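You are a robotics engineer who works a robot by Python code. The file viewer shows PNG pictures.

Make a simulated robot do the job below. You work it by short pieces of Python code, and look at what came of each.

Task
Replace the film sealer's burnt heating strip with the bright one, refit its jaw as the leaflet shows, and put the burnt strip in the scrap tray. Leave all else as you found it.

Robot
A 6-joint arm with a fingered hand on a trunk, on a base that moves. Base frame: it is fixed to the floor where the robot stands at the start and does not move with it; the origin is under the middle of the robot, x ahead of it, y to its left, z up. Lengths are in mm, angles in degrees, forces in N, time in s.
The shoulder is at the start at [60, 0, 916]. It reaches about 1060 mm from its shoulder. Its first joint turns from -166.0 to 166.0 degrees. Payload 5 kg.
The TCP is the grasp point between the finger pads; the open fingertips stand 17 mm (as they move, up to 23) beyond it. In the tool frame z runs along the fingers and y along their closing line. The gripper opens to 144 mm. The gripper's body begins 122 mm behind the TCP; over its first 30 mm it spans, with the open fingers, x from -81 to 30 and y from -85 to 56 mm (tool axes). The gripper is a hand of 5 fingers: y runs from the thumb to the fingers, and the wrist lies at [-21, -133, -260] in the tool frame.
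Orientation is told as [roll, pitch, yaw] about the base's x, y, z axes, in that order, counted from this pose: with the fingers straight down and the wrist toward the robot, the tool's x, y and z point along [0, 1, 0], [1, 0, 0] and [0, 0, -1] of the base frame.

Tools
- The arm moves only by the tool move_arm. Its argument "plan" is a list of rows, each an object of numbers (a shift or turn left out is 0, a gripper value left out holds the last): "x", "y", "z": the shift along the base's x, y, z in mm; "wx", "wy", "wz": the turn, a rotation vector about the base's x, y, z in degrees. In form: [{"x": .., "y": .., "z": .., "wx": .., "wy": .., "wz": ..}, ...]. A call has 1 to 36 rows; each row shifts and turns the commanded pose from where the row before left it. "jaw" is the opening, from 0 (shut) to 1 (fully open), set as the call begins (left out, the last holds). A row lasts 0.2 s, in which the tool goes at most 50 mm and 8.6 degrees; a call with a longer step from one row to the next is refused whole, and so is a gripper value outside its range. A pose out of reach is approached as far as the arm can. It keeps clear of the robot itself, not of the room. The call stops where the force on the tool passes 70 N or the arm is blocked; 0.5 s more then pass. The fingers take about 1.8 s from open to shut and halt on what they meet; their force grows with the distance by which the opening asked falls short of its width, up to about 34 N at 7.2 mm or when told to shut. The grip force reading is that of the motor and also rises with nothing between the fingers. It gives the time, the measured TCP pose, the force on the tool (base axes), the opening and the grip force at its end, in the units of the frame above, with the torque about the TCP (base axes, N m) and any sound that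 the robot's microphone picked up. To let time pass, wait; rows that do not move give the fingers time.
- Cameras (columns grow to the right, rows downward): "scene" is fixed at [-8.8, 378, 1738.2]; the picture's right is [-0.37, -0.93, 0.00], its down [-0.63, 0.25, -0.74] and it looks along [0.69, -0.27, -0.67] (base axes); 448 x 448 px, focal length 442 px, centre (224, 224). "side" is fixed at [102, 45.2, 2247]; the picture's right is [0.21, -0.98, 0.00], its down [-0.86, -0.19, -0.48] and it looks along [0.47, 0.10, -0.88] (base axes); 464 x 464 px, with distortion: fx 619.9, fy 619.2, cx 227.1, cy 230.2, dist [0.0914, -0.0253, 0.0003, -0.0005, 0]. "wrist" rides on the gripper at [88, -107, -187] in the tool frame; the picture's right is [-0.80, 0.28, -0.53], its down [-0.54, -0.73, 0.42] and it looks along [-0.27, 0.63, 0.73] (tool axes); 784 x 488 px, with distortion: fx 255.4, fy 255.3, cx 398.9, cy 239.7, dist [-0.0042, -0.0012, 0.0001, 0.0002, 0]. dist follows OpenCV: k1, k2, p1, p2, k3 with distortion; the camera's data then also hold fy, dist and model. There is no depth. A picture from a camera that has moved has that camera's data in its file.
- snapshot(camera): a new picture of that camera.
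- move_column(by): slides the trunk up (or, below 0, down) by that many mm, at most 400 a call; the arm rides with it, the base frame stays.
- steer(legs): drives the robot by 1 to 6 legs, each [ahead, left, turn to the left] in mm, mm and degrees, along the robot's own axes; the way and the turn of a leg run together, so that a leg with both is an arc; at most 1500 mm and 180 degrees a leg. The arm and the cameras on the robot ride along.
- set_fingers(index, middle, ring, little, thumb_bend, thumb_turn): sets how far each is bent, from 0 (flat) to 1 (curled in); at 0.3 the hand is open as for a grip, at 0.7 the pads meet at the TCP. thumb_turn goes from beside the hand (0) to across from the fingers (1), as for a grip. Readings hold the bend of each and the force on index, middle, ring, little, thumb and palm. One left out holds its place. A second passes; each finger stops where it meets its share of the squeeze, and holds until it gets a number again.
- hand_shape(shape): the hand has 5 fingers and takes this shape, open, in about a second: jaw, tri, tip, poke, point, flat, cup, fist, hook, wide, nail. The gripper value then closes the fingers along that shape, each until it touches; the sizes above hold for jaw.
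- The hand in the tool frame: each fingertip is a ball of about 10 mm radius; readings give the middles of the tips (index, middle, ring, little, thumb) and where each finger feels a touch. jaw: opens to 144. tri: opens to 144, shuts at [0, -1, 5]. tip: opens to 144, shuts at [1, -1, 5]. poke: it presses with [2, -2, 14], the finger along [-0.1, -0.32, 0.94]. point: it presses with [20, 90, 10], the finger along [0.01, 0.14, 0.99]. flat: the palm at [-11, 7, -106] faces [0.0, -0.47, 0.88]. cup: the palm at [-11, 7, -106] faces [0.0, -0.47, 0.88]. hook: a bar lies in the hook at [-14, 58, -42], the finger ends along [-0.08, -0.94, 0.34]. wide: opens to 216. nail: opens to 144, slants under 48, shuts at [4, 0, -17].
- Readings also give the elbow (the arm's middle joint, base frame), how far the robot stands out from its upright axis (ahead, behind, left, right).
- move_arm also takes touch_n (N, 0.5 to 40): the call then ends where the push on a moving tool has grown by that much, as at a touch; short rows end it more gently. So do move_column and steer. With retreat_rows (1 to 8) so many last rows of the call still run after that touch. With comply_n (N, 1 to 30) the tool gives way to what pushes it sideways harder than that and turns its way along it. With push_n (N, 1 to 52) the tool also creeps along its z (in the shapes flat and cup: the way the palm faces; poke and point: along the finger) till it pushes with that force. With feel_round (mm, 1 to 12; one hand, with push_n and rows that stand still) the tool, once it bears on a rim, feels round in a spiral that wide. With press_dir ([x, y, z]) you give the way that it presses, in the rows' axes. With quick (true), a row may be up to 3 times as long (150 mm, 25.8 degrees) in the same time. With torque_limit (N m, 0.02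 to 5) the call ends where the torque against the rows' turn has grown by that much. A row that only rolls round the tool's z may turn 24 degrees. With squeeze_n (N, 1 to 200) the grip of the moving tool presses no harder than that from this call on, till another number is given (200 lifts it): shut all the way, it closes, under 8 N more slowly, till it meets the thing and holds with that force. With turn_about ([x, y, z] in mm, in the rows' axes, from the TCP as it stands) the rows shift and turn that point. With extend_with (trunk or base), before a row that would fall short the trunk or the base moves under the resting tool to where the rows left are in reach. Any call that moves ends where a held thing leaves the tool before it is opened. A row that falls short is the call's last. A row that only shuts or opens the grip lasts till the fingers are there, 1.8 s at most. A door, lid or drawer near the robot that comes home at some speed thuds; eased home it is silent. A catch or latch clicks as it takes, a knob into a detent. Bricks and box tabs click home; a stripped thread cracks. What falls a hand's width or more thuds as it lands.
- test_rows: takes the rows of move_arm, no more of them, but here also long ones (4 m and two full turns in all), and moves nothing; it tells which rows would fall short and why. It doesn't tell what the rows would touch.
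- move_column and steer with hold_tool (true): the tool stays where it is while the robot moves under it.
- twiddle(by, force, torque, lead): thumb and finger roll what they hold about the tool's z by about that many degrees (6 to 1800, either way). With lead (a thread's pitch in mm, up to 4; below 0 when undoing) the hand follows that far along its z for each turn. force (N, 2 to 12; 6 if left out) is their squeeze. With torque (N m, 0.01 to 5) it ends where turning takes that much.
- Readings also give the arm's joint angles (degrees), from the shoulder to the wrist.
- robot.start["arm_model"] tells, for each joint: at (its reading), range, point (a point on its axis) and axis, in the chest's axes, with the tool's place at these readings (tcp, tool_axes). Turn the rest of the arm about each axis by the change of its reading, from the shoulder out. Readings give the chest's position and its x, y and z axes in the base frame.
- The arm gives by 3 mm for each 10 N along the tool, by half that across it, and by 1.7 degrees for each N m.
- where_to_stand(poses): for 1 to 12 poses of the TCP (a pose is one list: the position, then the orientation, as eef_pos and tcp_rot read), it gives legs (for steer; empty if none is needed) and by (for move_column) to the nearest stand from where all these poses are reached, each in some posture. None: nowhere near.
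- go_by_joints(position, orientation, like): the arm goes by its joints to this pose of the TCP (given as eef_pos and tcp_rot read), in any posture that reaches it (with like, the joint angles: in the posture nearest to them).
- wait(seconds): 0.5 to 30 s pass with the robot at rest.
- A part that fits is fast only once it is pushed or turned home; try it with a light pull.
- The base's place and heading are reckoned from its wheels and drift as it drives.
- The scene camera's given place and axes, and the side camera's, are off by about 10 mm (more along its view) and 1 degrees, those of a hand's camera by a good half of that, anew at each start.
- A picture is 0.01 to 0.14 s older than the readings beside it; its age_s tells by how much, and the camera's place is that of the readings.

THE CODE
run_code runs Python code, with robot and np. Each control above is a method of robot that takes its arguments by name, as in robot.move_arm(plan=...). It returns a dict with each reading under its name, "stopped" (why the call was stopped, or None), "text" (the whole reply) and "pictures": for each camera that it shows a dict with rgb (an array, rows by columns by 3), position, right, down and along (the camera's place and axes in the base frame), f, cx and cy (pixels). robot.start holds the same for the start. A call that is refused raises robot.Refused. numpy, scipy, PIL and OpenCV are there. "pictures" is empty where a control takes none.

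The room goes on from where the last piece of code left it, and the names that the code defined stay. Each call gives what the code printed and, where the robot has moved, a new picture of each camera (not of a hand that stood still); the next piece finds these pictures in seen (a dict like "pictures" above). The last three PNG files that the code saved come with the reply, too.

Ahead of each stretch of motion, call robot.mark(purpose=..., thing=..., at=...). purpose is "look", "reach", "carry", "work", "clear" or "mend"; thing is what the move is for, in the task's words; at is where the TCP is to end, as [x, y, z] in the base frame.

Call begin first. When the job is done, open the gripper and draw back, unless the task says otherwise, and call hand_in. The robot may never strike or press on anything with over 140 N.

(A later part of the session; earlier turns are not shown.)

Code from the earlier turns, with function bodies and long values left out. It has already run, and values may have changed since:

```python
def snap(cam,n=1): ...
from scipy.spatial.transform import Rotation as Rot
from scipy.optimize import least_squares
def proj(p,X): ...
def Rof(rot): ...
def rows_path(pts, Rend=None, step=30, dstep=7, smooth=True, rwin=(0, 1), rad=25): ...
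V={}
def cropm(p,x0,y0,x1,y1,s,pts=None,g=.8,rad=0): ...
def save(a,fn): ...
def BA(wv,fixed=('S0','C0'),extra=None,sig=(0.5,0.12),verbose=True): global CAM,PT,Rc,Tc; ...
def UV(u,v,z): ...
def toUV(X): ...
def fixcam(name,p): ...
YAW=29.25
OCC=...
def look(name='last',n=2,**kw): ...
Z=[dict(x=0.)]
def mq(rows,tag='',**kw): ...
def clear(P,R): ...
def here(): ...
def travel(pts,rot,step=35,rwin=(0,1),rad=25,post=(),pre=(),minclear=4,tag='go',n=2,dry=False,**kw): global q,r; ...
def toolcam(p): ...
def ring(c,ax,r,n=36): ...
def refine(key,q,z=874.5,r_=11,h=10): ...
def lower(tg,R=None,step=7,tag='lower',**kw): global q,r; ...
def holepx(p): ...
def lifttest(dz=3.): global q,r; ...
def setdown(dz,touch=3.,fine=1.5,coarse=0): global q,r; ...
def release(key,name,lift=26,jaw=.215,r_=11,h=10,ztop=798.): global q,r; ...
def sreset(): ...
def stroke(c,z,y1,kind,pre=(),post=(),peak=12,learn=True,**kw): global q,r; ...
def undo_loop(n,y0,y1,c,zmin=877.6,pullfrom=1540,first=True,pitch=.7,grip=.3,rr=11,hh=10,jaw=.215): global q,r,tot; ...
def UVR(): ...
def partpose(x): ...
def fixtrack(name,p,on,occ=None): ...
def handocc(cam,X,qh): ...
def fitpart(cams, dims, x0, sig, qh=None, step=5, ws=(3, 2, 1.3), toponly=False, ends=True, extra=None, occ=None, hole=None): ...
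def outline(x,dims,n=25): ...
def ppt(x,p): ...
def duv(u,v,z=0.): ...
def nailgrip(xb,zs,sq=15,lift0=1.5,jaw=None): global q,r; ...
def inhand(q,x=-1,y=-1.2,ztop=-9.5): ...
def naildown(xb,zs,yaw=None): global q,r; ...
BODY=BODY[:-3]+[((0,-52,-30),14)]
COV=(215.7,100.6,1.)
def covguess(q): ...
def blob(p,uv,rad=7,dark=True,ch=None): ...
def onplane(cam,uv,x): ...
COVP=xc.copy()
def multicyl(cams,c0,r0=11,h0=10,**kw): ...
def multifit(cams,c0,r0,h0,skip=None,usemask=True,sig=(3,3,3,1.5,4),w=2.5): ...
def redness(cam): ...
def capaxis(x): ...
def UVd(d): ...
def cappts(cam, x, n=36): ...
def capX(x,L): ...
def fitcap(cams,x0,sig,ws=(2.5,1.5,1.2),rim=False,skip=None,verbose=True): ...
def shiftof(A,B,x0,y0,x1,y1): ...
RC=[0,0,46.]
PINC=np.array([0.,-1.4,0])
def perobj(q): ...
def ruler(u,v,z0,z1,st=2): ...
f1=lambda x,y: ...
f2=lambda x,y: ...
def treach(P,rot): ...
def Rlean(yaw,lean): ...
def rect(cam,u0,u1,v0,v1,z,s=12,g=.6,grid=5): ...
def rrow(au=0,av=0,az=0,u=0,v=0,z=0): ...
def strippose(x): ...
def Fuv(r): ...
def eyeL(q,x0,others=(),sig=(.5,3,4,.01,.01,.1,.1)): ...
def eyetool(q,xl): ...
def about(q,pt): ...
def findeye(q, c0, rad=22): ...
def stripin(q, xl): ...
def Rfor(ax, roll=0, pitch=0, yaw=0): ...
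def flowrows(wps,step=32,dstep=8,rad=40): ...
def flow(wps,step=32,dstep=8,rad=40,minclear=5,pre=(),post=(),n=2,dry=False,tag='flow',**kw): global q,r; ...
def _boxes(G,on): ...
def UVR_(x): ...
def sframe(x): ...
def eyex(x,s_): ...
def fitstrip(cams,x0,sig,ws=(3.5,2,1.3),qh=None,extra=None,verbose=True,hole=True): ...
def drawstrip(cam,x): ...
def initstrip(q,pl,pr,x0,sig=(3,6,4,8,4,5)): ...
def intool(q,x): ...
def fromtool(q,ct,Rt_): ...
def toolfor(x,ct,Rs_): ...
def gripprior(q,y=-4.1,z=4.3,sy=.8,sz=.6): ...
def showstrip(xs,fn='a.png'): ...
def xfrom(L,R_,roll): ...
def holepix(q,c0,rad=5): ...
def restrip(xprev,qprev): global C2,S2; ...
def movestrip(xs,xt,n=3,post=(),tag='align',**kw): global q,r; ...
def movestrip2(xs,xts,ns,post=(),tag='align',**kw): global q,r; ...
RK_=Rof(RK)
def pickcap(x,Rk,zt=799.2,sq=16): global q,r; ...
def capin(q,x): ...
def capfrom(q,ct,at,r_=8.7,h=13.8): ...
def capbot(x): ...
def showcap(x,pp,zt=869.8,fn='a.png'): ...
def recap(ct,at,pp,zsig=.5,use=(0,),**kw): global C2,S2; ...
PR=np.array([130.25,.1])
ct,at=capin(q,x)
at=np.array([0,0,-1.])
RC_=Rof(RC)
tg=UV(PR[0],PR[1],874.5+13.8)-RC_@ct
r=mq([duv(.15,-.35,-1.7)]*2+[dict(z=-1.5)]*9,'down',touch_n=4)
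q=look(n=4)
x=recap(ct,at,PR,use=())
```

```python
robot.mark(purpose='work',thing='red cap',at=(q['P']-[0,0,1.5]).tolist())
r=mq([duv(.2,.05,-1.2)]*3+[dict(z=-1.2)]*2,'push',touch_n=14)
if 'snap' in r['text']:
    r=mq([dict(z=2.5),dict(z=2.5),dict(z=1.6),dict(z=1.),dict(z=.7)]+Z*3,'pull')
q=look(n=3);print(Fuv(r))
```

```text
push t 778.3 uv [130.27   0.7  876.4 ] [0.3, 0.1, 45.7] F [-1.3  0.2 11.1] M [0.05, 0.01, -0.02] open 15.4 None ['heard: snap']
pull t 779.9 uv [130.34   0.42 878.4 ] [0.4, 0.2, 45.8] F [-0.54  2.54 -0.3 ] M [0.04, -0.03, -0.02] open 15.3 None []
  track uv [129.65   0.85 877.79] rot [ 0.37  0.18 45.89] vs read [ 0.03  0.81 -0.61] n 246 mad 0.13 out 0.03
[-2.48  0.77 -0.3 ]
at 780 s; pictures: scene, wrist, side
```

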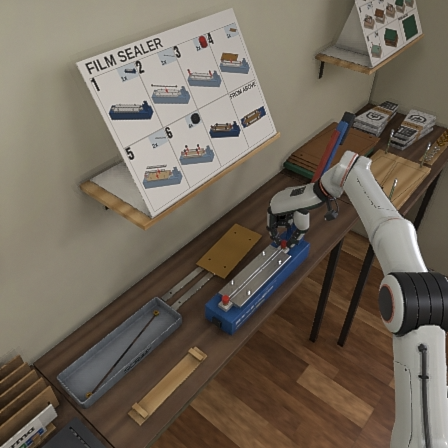

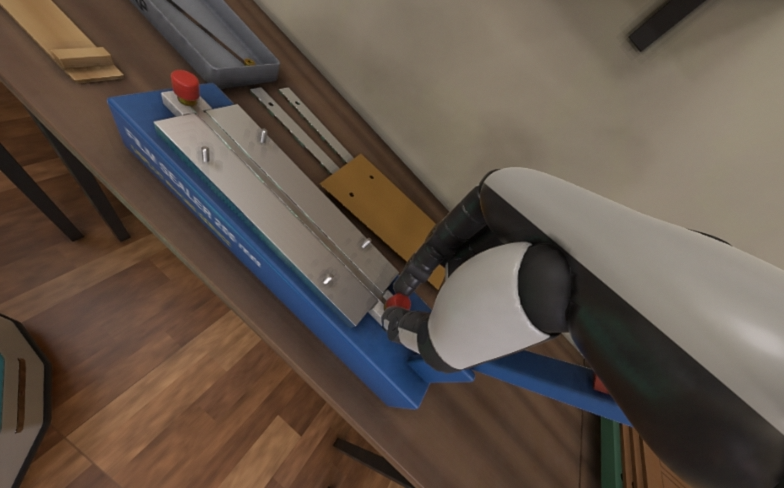

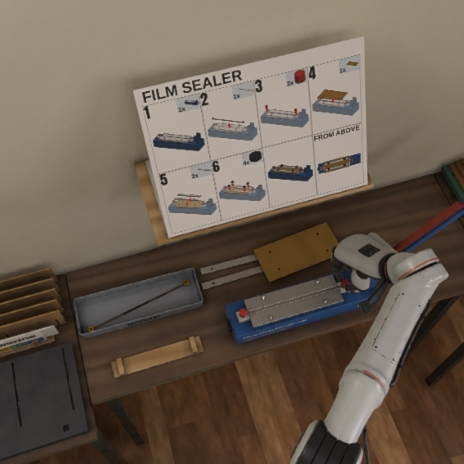

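```python
r=mq([duv(-.25,0,.6)]*2+Z*3,'pull');q=look('capR3',4);print(Fuv(r))
C2=fixcam('C0',snap('scene',5));S2=fixcam('S0',snap('side',5))
print(COVP,COV)
xc=fitpart([q,C2,S2],COV,np.array(COVP,float) if len(COVP)==6 else [73.7,148.8,794.9,0,0,5.7],[3,3,1,1,1,2],q)
```

```text
pull t 781.0 uv [129.89   1.25 880.  ] [0.4, 0.2, 45.8] F [ 0.48  1.94 -4.2 ] M [-0.01, -0.03, -0.01] open 15.0 None []
  track uv [129.5    0.66 878.58] rot [ 0.3   0.18 45.88] vs read [-0.7   0.05 -1.42] n 243 mad 0.12 out 0.05
[-1.46  1.37 -4.2 ]
[ 73.69 148.79 794.89   0.22  -0.19   5.71] (215.7, 100.6, 1.0)
  part [ 72.86 147.62 796.39  -0.28  -0.04   5.82] [(96, np.float64(0.18)), (148, np.float64(0.06)), (130, np.float64(0.18))]
at 781 s; pictures: scene, wrist, side
```

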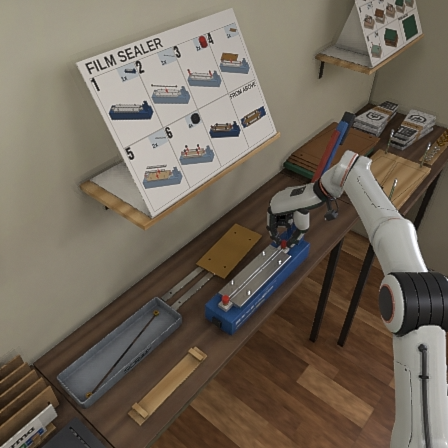

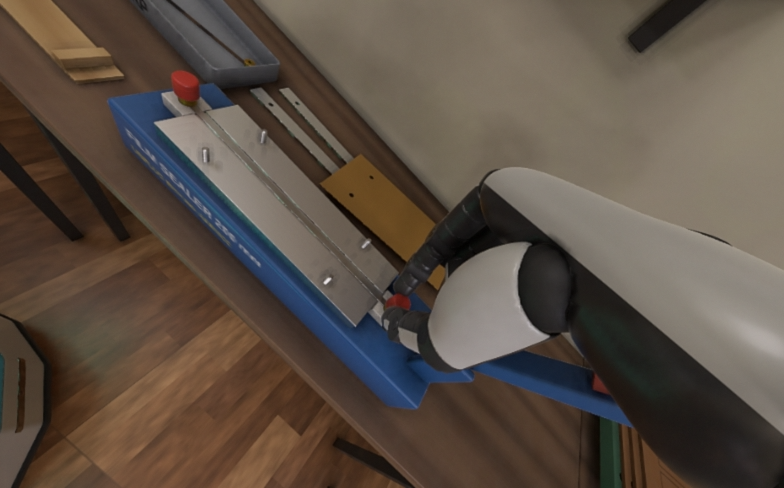

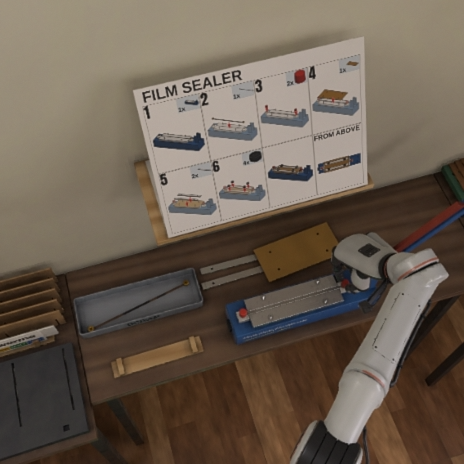

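```python
for k in ('K1','K2','K3','K4','K5','R1'): print(k,V[k]['open'],V[k]['tips'][[0,1,4]].tolist(),toUV(V[k]['tcp']),toUV(CAM[k]['P']) if k in CAM and 'P' in CAM[k] else '')
save(np.hstack([cropm(V[k],330,180,530,420,4,g=.55) for k in('K2','K5')]),'a.png')
```

```text
K1 116.5 [[12.1, 68.6, 6.4], [-12.1, 69.3, 4.8], [-0.1, -70.2, 4.3]] [ -0.62   0.3  878.2 ] [ -0.13   0.44 877.86]
K2 93.6 [[12.8, 58.2, 5.2], [-11.5, 58.4, 5.6], [0.1, -59.2, 3.8]] [ -0.18   1.08 858.4 ] [  0.31   1.42 857.81]
K3 97.9 [[11.7, 58.3, 6.1], [-11.5, 58.4, 5.6], [0.1, -58.7, 5.2]] [ -0.78   0.62 882.9 ] [ -0.13   0.63 882.8 ]
K4 97.4 [[11.7, 58.3, 6.1], [-11.5, 58.4, 5.6], [0.1, -58.7, 5.2]] [ 75.52 152.62 816.9 ] [ 75.76 152.66 816.22]
K5 101.7 [[11.9, 61.9, 6.0], [-11.2, 61.2, 5.0], [0.0, -63.2, 3.9]] [ 76.09 149.55 802.3 ] [ 75.93 150.28 803.1 ]
R1 105.3 [[12.0, 64.2, 5.5], [-12.0, 63.9, 5.3], [-0.2, -65.8, 3.7]] [-130.57   -1.31  915.6 ]
at 781 s; pictures: a.png
```

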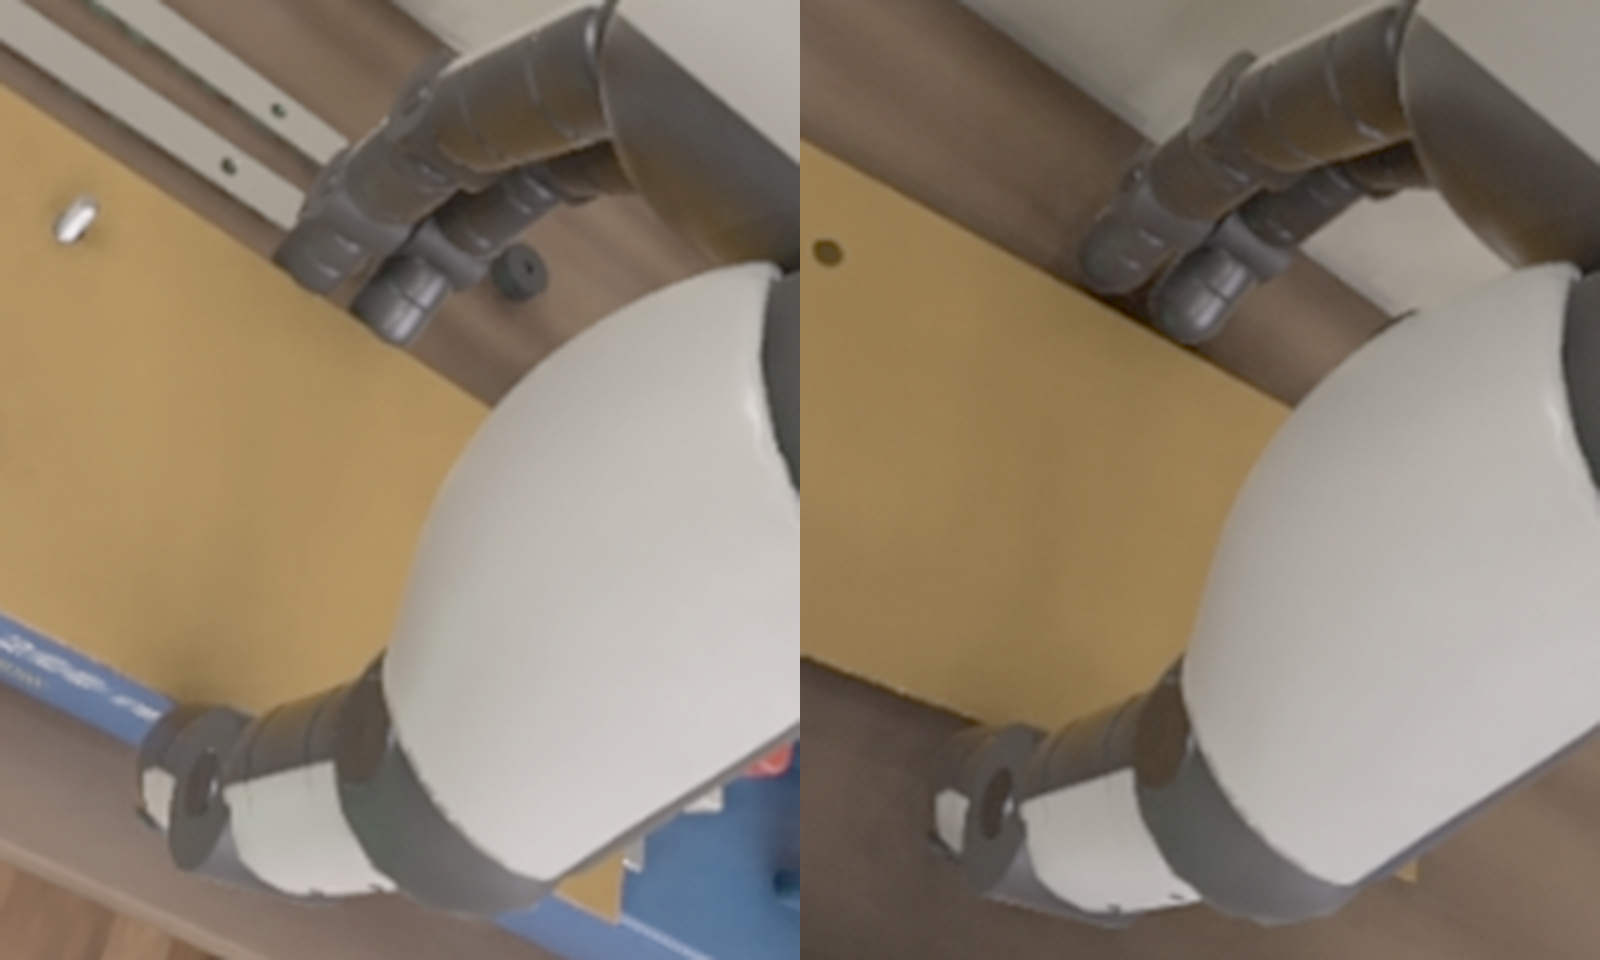

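```python
robot.mark(purpose='clear',thing='red cap',at=UV(95,10,908).tolist())
r=mq([dict(z=-1.2)]+Z*2+[dict(z=5),dict(z=12)],'release',jaw=.2);q=look('capR4',3)
x=fitcap([q],[130.25,.1,874.8,0,0,8.75,13.8],[.3,.3,2,.01,.01,.1,.1]);OCC['eyeR']=([119,-11,849],[141,11,878])
xc=np.array([73.2,148.2,795.7,0,0,5.8]);RV=Rof([0,0,YAW+5.8-.2]);CP=np.array([0.2,-.4,4.])
tg=UV(*xc[:3])-RV@CP
flow([(q['P']+UVd([-8,2,10]),q['Rt']),(UV(88,45,906),RV)],step=25,rad=10)
robot.mark(purpose='reach',thing='cover sheet',at=tg.tolist())
r=robot.hand_shape(shape='tri');q=look(verbose=False)
BODY0=list(BODY);BODY+=[((0,-70,4),12),((0,-78,-25),15)]
flow([(UV(80,116,893),RV),(tg+UVd([0,-2,52]),RV),(tg+[0,0,22],RV)],step=25,rad=25,jaw=114/144,n=4,minclear=3)
C2=fixcam('C0',snap('scene',4));S2=fixcam('S0',snap('side',4))
xc=fitpart([q,C2],COV,xc,[3,3,.5,.3,.3,2],q);print(r['fingertips'])
save(cropm(q,200,140,560,440,4,proj(q,outline(xc,COV)),g=.6),'a.png')
```

```text
release t 782.5 uv [129.73   0.76 897.3 ] [0.2, 0.2, 45.6] F [ 0.5  0.2 -0.3] M [-0.02, 0.03, 0.01] open 29.8 None []
  track uv [129.88   0.2  896.75] rot [ 0.21  0.16 45.85] vs read [-0.42 -0.41 -0.55] n 258 mad 0.13 out 0.06
  cap [130.28   0.09 874.92  -0.    -0.     8.76  13.8 ] [(35, np.float64(0.09))]
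rows 5 clear {'lever': 33, 'post': 30}
flow t 783.9 uv [ 88.38  46.04 906.4 ] [-0.3, 0.3, 34.7] F [0.6 0.1 1.1] M [0.01, 0.01, 0.03] open 29.6 None []
  track uv [ 87.49  45.72 905.63] rot [-0.16  0.21 34.81] vs read [-0.71  0.62 -0.77] n 243 mad 0.16 out 0.09
      err uv [-0.51  0.72 -0.37]
rows 10 clear {'shelf': 6, 'leaf': 27, 'sealer': 12, 'jaw': 4}
flow t 787.4 uv [ 73.63 148.63 822.  ] [0.0, 0.1, 34.7] F [ 0.5 -0.6  0.8] M [0.02, -0.04, 0.0] open 113.8 None []
  track uv [ 73.71 149.54 820.19] rot [-0.12 -0.14 34.79] vs read [ 0.83  0.37 -1.81] n 95 mad 0.26 out 0.08
      err uv [ 0.35  0.92 -1.51]
  part [ 73.9  148.66 794.6   -0.25  -0.15   5.71] [(86, np.float64(0.09)), (102, np.float64(0.06))]
[[11.8, 66.6, 6.4], [-11.2, 66.5, 5.7], [-35.9, -10.1, -78.2], [-52.5, -12.5, -89.0], [-0.1, -67.8, 3.6]]
at 787 s; pictures: scene, wrist, side, a.png
```

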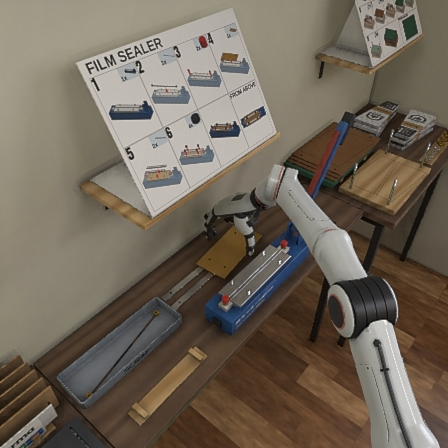

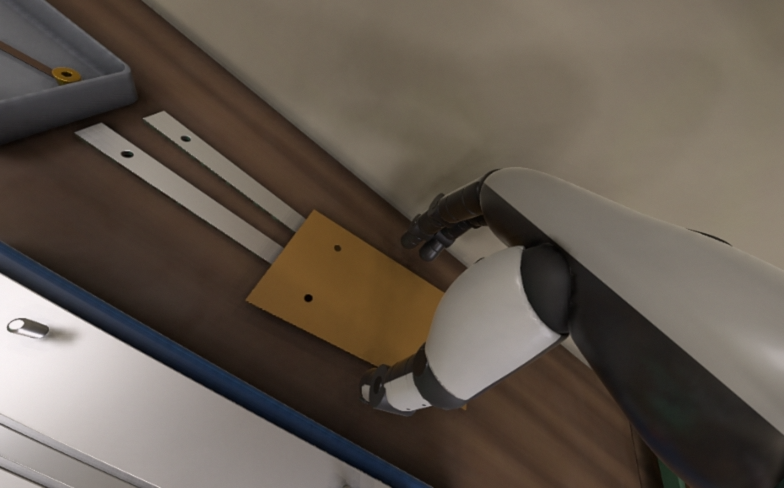

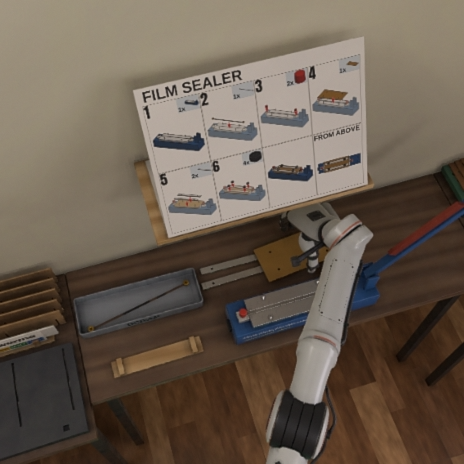

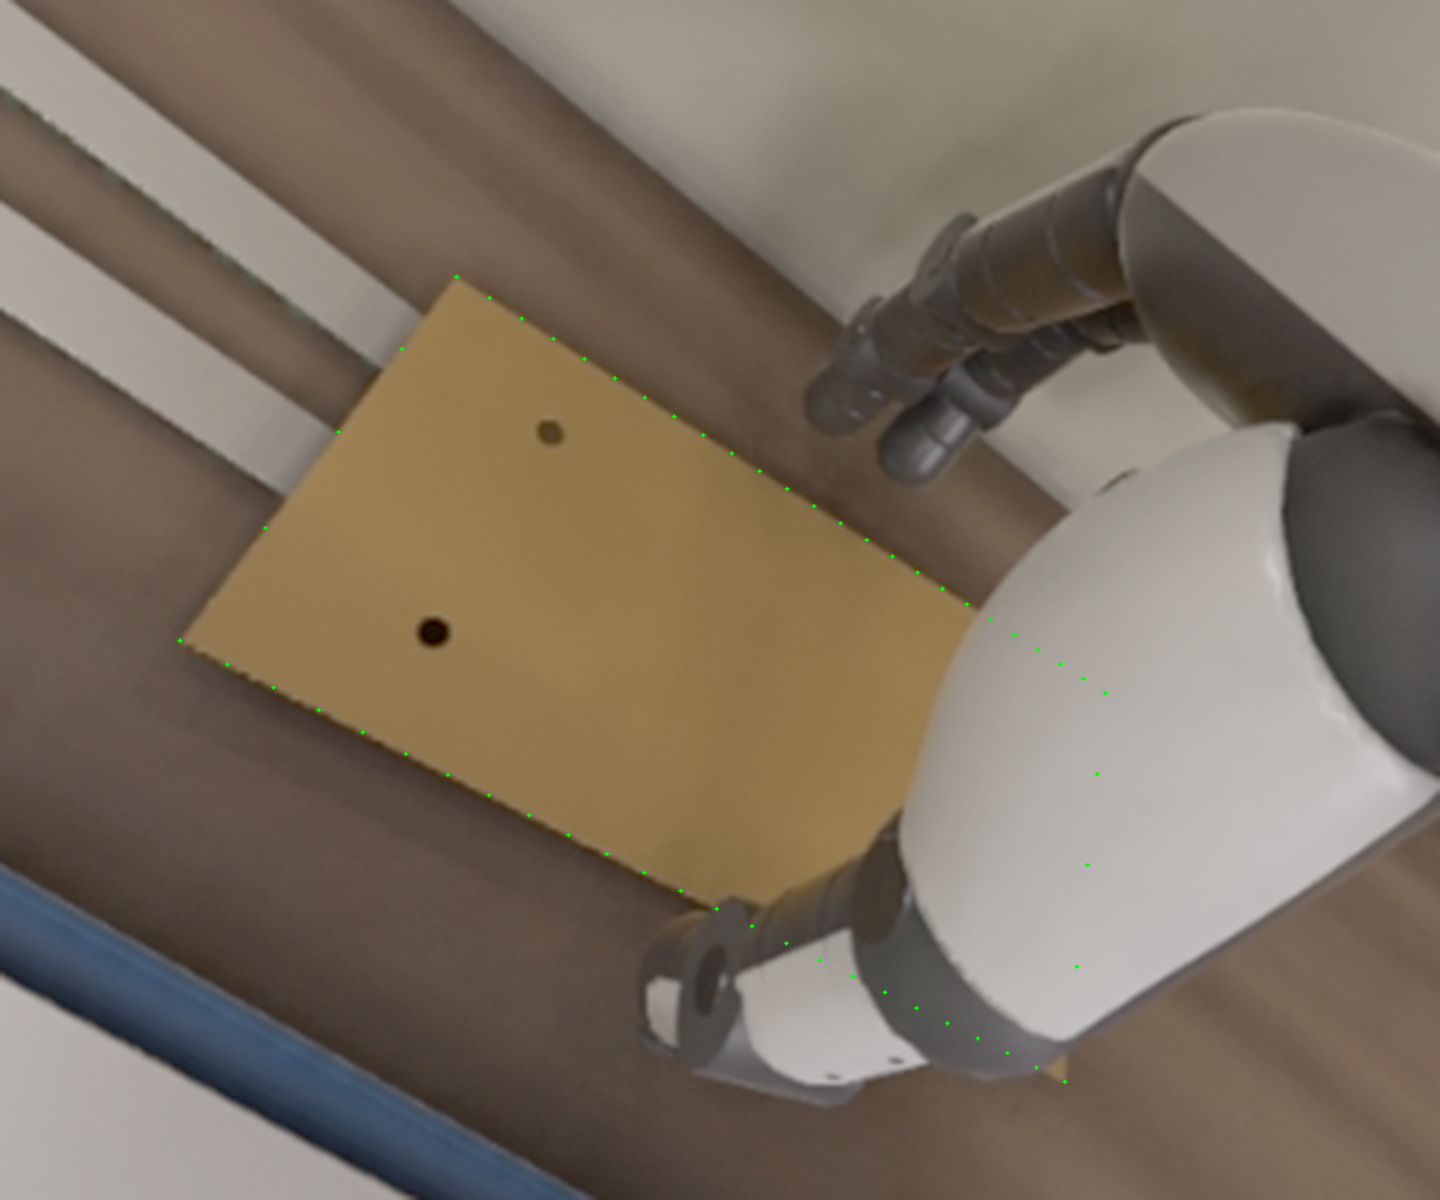

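```python
tg=UV(*xc[:3])-RV@CP
here();rows=rows_path([tg+[0,0,3]],RV,7)+[dict(z=-1.)]*5
r=mq(rows,'down',touch_n=2.2);q=look('K6',4)
xc=fitpart([q],COV,xc,[3,3,.5,.3,.3,2],q);print(r.get('touch'),'cover in tool',(UV(*xc[:3])-q['P'])@q['Rt'],r['fingertips'])
```

```text
down t 789.7 uv [ 73.73 148.81 797.5 ] [0.0, 0.1, 34.7] F [-0.2 -0.4  0. ] M [0.01, 0.04, 0.0] open 113.6 None []
  track uv [ 73.43 149.99 796.61] rot [-0.01 -0.04 34.85] vs read [ 0.89  0.84 -0.89] n 73 mad 0.13 out 0.3
  part [ 72.54 148.74 794.88  -0.19  -0.11   5.86] [(79, np.float64(0.08))]
None cover in tool [ 1.01 -1.16  1.73] [[11.8, 66.6, 6.4], [-11.2, 66.5, 5.7], [-35.9, -10.1, -78.2], [-52.5, -12.5, -89.0], [-0.1, -67.8, 3.6]]
at 790 s; pictures: scene, wrist, side
```

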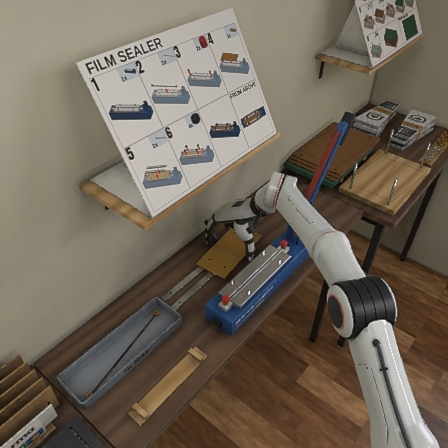

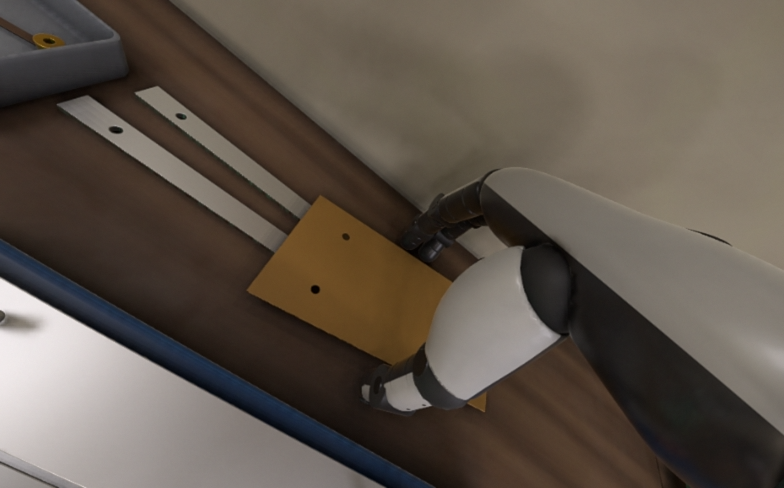

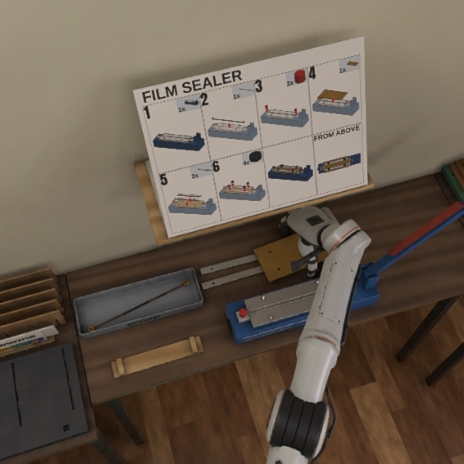

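```python
def covin(q,x): c0,R=partpose(x);return (c0-q['P'])@q['Rt'],q['Rt'].T@R
def covfrom(q,ct,Rr): return np.r_[toUV(q['P']+q['Rt']@ct),Rot.from_matrix(UVR().T@q['Rt']@Rr).as_euler('xyz',degrees=True)]
for k in ('K2','K3','K6'):
    c=CAM[k];x_=fitpart([c],COV,covguess(c) if k!='K6' else xc,[3,3,4,.3,.3,2],c);print(k,covin(c,x_)[0])
e=covin(q,x_)[0];d=q['Rt']@(e-[.2,-.5,3.6]);print(d)
r=mq([dict(x=float(d[0]),y=float(d[1]),z=float(d[2]))]+Z*4,'shut',jaw=0,squeeze_n=7);q=look('K7',4)
print(r['finger forces'],r.get('touch'))
xc=fitpart([q],COV,xc,[3,3,4,.5,.5,2],q);print(covin(q,xc)[0])
```

```text
part [  0.34   0.91 855.1    0.07   0.1    0.35] [(76, np.float64(0.04))]
K2 [-0.04 -0.51  2.71]
  part [  0.09  -0.32 879.67  -0.37  -0.5    0.21] [(77, np.float64(0.07))]
K3 [-0.22 -0.95  3.13]
  part [ 72.55 148.71 794.94  -0.2   -0.09   5.87] [(79, np.float64(0.07))]
K6 [ 1.01 -1.19  1.68]
[-1.03  0.27  1.92]
shut t 791.2 uv [ 73.98 147.63 798.9 ] [0.0, 0.1, 34.7] F [-0.21  0.26  0.24] M [0.02, 0.03, 0.0] open 100.9 None []
  track uv [ 74.27 149.03 798.05] rot [-0.06 -0.18 34.78] vs read [ 1.36  0.43 -0.85] n 81 mad 0.26 out 0.07
[0.5, 1.2, 0.0, 0.0, 1.7, 0.2] [[12.2, 48.7, 3.5], [-13.4, 48.7, 3.6], None, None, [-1.0, -51.2, 6.1]]
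  part [ 74.53 148.14 795.01   0.5    0.48   5.43] [(78, np.float64(0.09))]
[-0.17 -0.92  3.04]
at 791 s; pictures: scene, wrist, side
```

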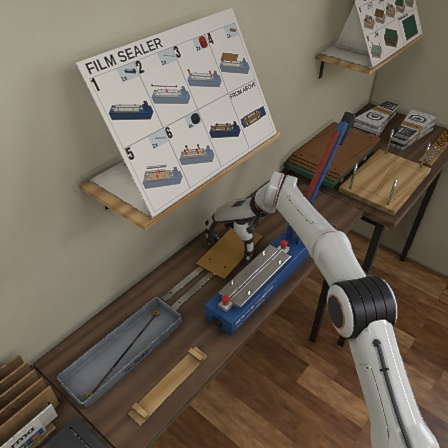

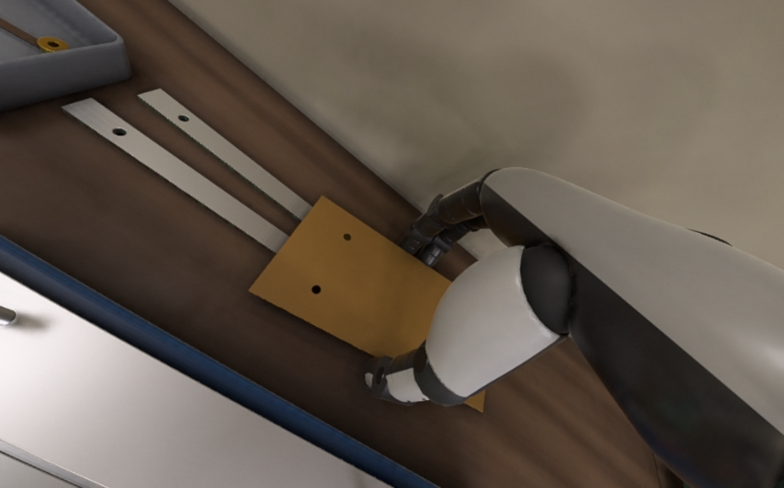

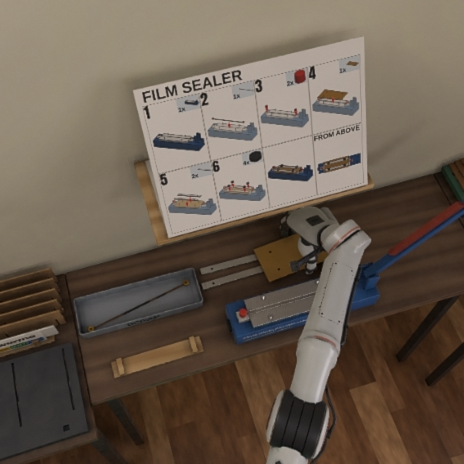

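```python
r=mq(Z*3,'hold');print(r['finger forces'],r.get('touch'))
if r['finger forces'][4]>3:
    robot.mark(purpose='carry',thing='cover sheet',at=UV(.3,1.4,858).tolist())
    r=mq([dict(z=1.5),dict(z=3),dict(z=3.5)],'lift');print(r['finger forces'],r.get('touch'))
qp=q;q=look('K8',4)
xc=fitpart([q],COV,covfrom(q,*covin(qp,xc)),[3,3,4,3,3,2],q);print(covin(q,xc)[0])
```

```text
hold t 792.0 uv [ 73.98 147.63 798.7 ] [0.0, 0.1, 34.7] F [-0.24 -0.16  0.16] M [0.03, 0.0, 0.0] open 96.2 None []
[2.1, 3.3, 0.0, 0.0, 5.5, 0.0] [[12.1, 49.3, 2.4], [-13.3, 49.0, 2.9], None, None, [-0.1, -50.9, 5.7]]
lift t 793.1 uv [ 74.13 146.86 807.9 ] [-0.1, 0.1, 34.7] F [ 0.3 -0.9  0.2] M [-0.02, -0.02, -0.03] open 83.7 None []
[0.0, 0.1, 0.0, 0.1, 0.0, 0.0] None
  track uv [ 73.99 148.73 806.04] rot [-0.11 -0.16 34.79] vs read [ 1.56  1.03 -1.86] n 86 mad 0.23 out 0.0
  part [ 74.65 147.52 802.8    0.5   -0.74   7.04] [(32, np.float64(0.11))]
[-0.54 -1.27  3.24]
at 795 s; pictures: scene, wrist, side
```

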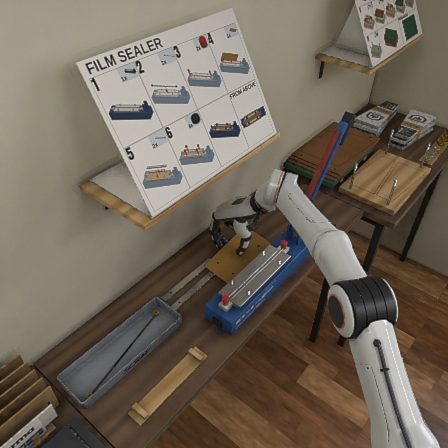

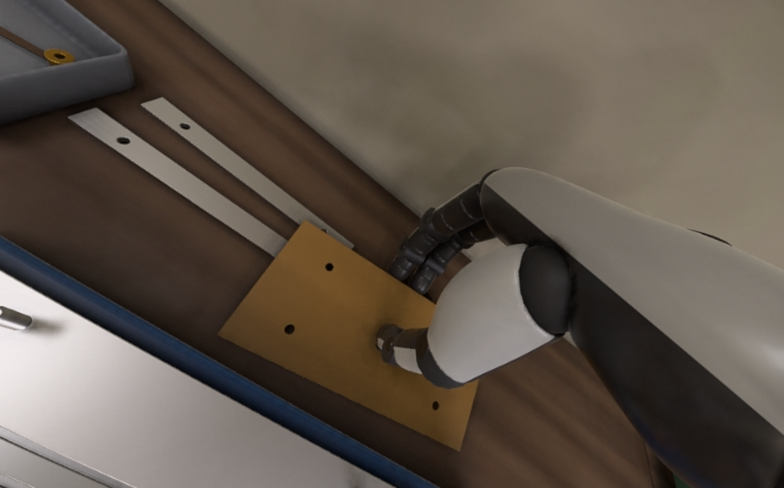

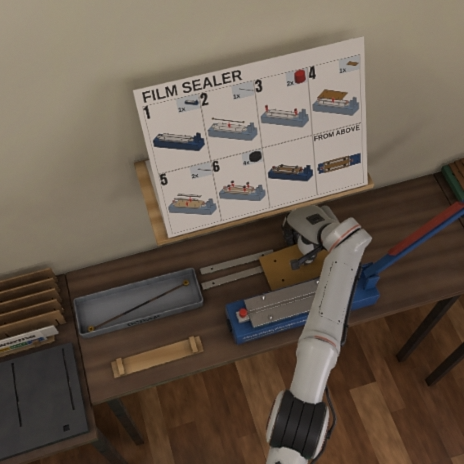

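```python
rr=robot.snapshot(camera='wrist');print(rr['text'][:900])
q=look('K9',4);C2=fixcam('C0',snap('scene',5));S2=fixcam('S0',snap('side',5))
save(cropm(q,180,160,540,480,4,g=.55),'a.png')
c_=proj(C2,UV(70,120,800)).astype(int);s_=proj(S2,UV(70,120,800)).astype(int)
save(np.vstack([cropm(C2,c_[0]-60,c_[1]-55,c_[0]+60,c_[1]+40,9,g=.7),cropm(S2,s_[0]-60,s_[1]-45,s_[0]+60,s_[1]+35,9,g=.7)]),'b.png')
```

```text
taken
  track uv [ 73.93 148.73 806.43] rot [-0.09 -0.17 34.8 ] vs read [ 1.53  1.09 -1.47] n 86 mad 0.22 out 0.0
at 795 s; pictures: a.png, b.png
```

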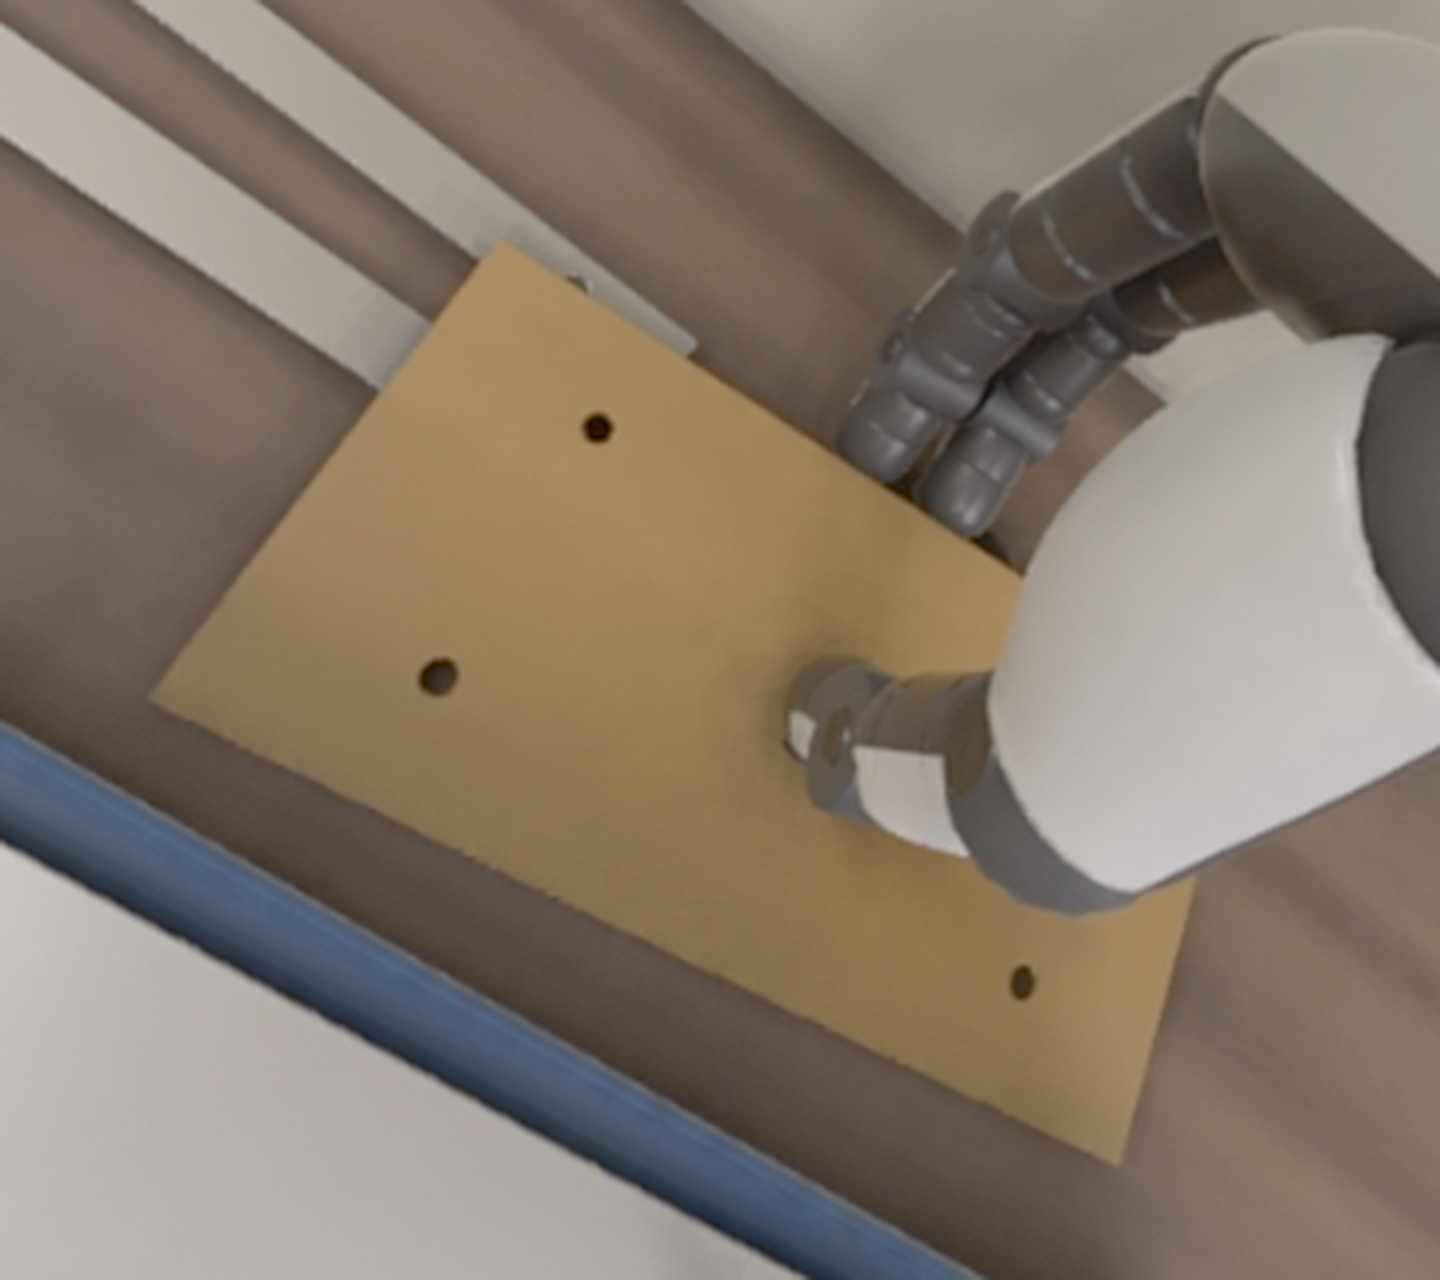

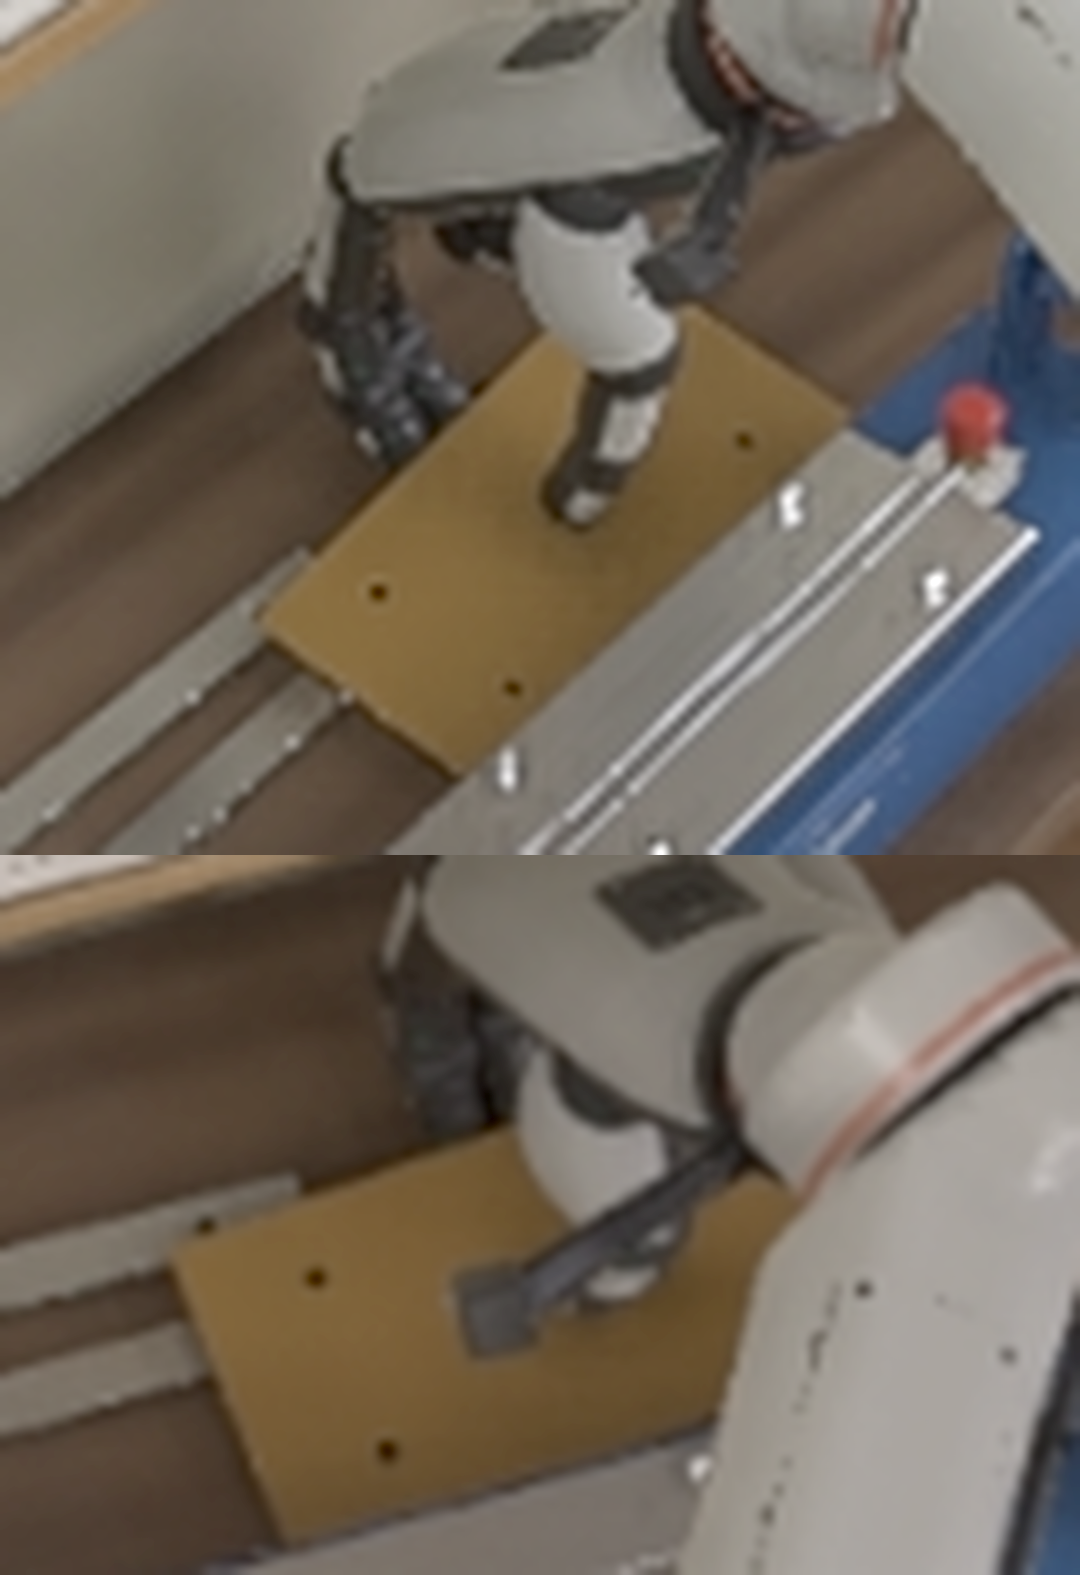

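```python
def covinit(obs,x0,sig=(30,30,10,10,10,10)):
    x0=np.array(x0,float)
    def f(x):
        c0,R=partpose(x);return np.concatenate([(proj(c,c0+R@np.array(p,float))-np.array(uv))*2 for c,p,uv in obs]+[(x-x0)/np.array(sig)])
    s_=least_squares(f,x0,method='lm');print(s_.x,np.abs(s_.fun[:-6]).max()/2);return s_.x
wp=lambda x,y:(180+(x+.5)/4-.5,160+(y+.5)/4-.5);cp=lambda x,y:(c_[0]-60+(x+.5)/9-.5,c_[1]-55+(y+.5)/9-.5)
obs=[(q,(-70,27.2,0),wp(597,427)),(q,(-70,-27.2,0),wp(438,677)),(q,(70,-27.2,0),wp(1022,982)),(q,(-107.8,-50.3,0),wp(148,698)),(q,(107.8,-50.3,0),wp(1121,1166)),(q,(-107.8,50.3,0),wp(503,238)),(C2,(-70,27.2,0),cp(378,592)),(C2,(-70,-27.2,0),cp(513,688)),(C2,(70,-27.2,0),cp(743,440))]
xc=covinit(obs,[74,120,793,8,0,4])
xc=fitpart([q,C2,S2],COV,xc,[3,3,4,3,3,2],q,ws=(2,1.3),occ=[([-160,-45,783],[211,46,841]),([-115,-36,841],[115,37,855])])
for p in ((-107.8,-50.3,0),(107.8,-50.3,0),(-107.8,50.3,0),(107.8,50.3,0)): print(ppt(xc,p))
r=robot.wait(seconds=.5);print(r['text'][:700])
```

```text
[ 77.18 117.75 790.79  13.16  -0.61   4.22] 0.41567880549939673
  part [ 76.89 117.75 790.57  12.57  -0.51   4.28] [(121, np.float64(0.11)), (76, np.float64(0.16)), (58, np.float64(0.28))]
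[-26.84  60.76 778.66]
[188.15  76.84 780.59]
[-34.36 158.66 800.55]
[180.63 174.74 802.49]
t: 795.2
eef_pos: [862.5, 8.9, 808.1]
tcp_rot: [0.0, 0.4, 34.8]
wrist_force: [-0.2, -0.3, 3.3]
mean force: [0.18, -0.28, 2.88]
moment: [-0.04, 0.13, -0.01]
opening: 30.9
finger_force: 0.1
shape: tri
bend: [0.59, 0.6, 0.95, 0.96, 0.62, 1.0]
finger forces: [0.2, 0.6, 0.1, 0.0, 4.3, 0.1]
fingertips: [[12.1, 29.2, 5.1], [-12.2, 27.7, 5.7], [-34.7, -10.3, -79.2], [-51.5, -11.8, -86.8], [0.1, -25.6, 5.7]]
touch: [[12.4, 19.6, 7.9], [-12.1, 18.9, 7.5], -, -, [4.8, -30.3, 18.2]]
joint angles: [6.8, 51.1, 0.0, 49.4, 12.1, 63.4, -70.7]
elbow: [357.0, -33.3, 1106.2]
trunk travel left (down, up): [-325.0, 265.0]
robot x, y, heading: [-1.0, 0.9, 0.3]
stands out: [945.0, 319.0, 319.0, 319.0]
chest positio
at 795 s; pictures: scene, wrist, side
```

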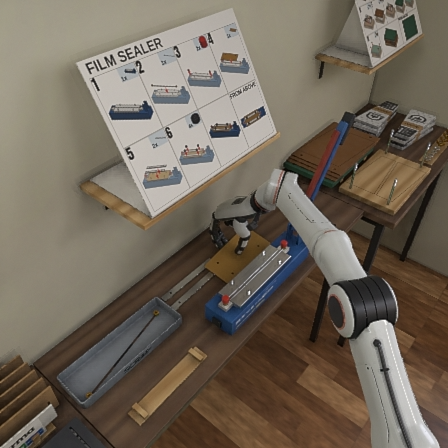

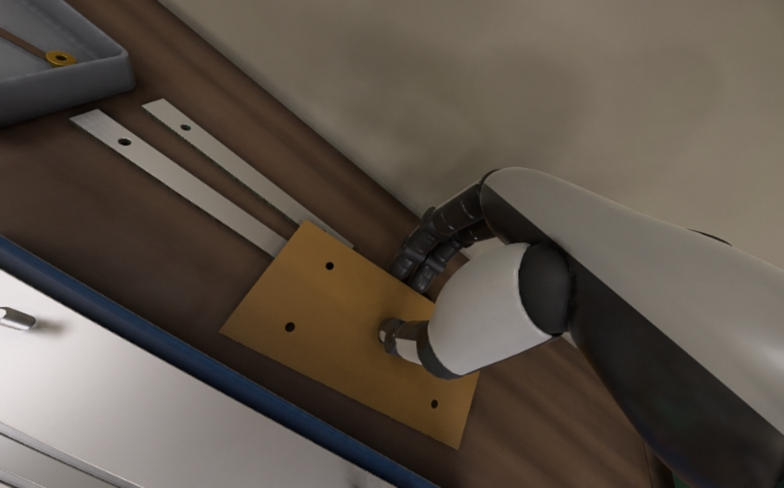

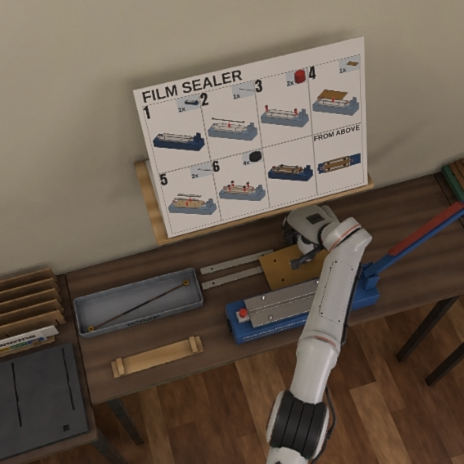

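```python
robot.mark(purpose='mend',thing='cover sheet',at=(q['P']+[0,0,24]).tolist())
r=mq([dict(z=4),dict(z=9),dict(z=11)],'lift off',jaw=42/144);q=look('K10',5);print(r['finger forces'])
C2=fixcam('C0',snap('scene',5));S2=fixcam('S0',snap('side',5))
save(cropm(q,180,160,540,480,4,g=.55),'a.png')
save(np.vstack([cropm(C2,c_[0]-60,c_[1]-55,c_[0]+60,c_[1]+40,9,g=.7),cropm(S2,s_[0]-60,s_[1]-45,s_[0]+60,s_[1]+35,9,g=.7)]),'b.png')
```

```text
lift off t 796.3 uv [ 74.01 147.27 832.2 ] [0.3, 0.1, 34.7] F [-0.4 -0.1 -0.8] M [0.01, 0.01, 0.02] open 42.3 None []
  track uv [ 73.44 148.77 830.8 ] rot [ 0.23 -0.21 34.79] vs read [ 1.02  1.23 -1.4 ] n 106 mad 0.19 out 0.01
[0.0, 0.0, 0.0, 0.0, 0.0, 0.0]
at 796 s; pictures: scene, wrist, side, a.png, b.png
```

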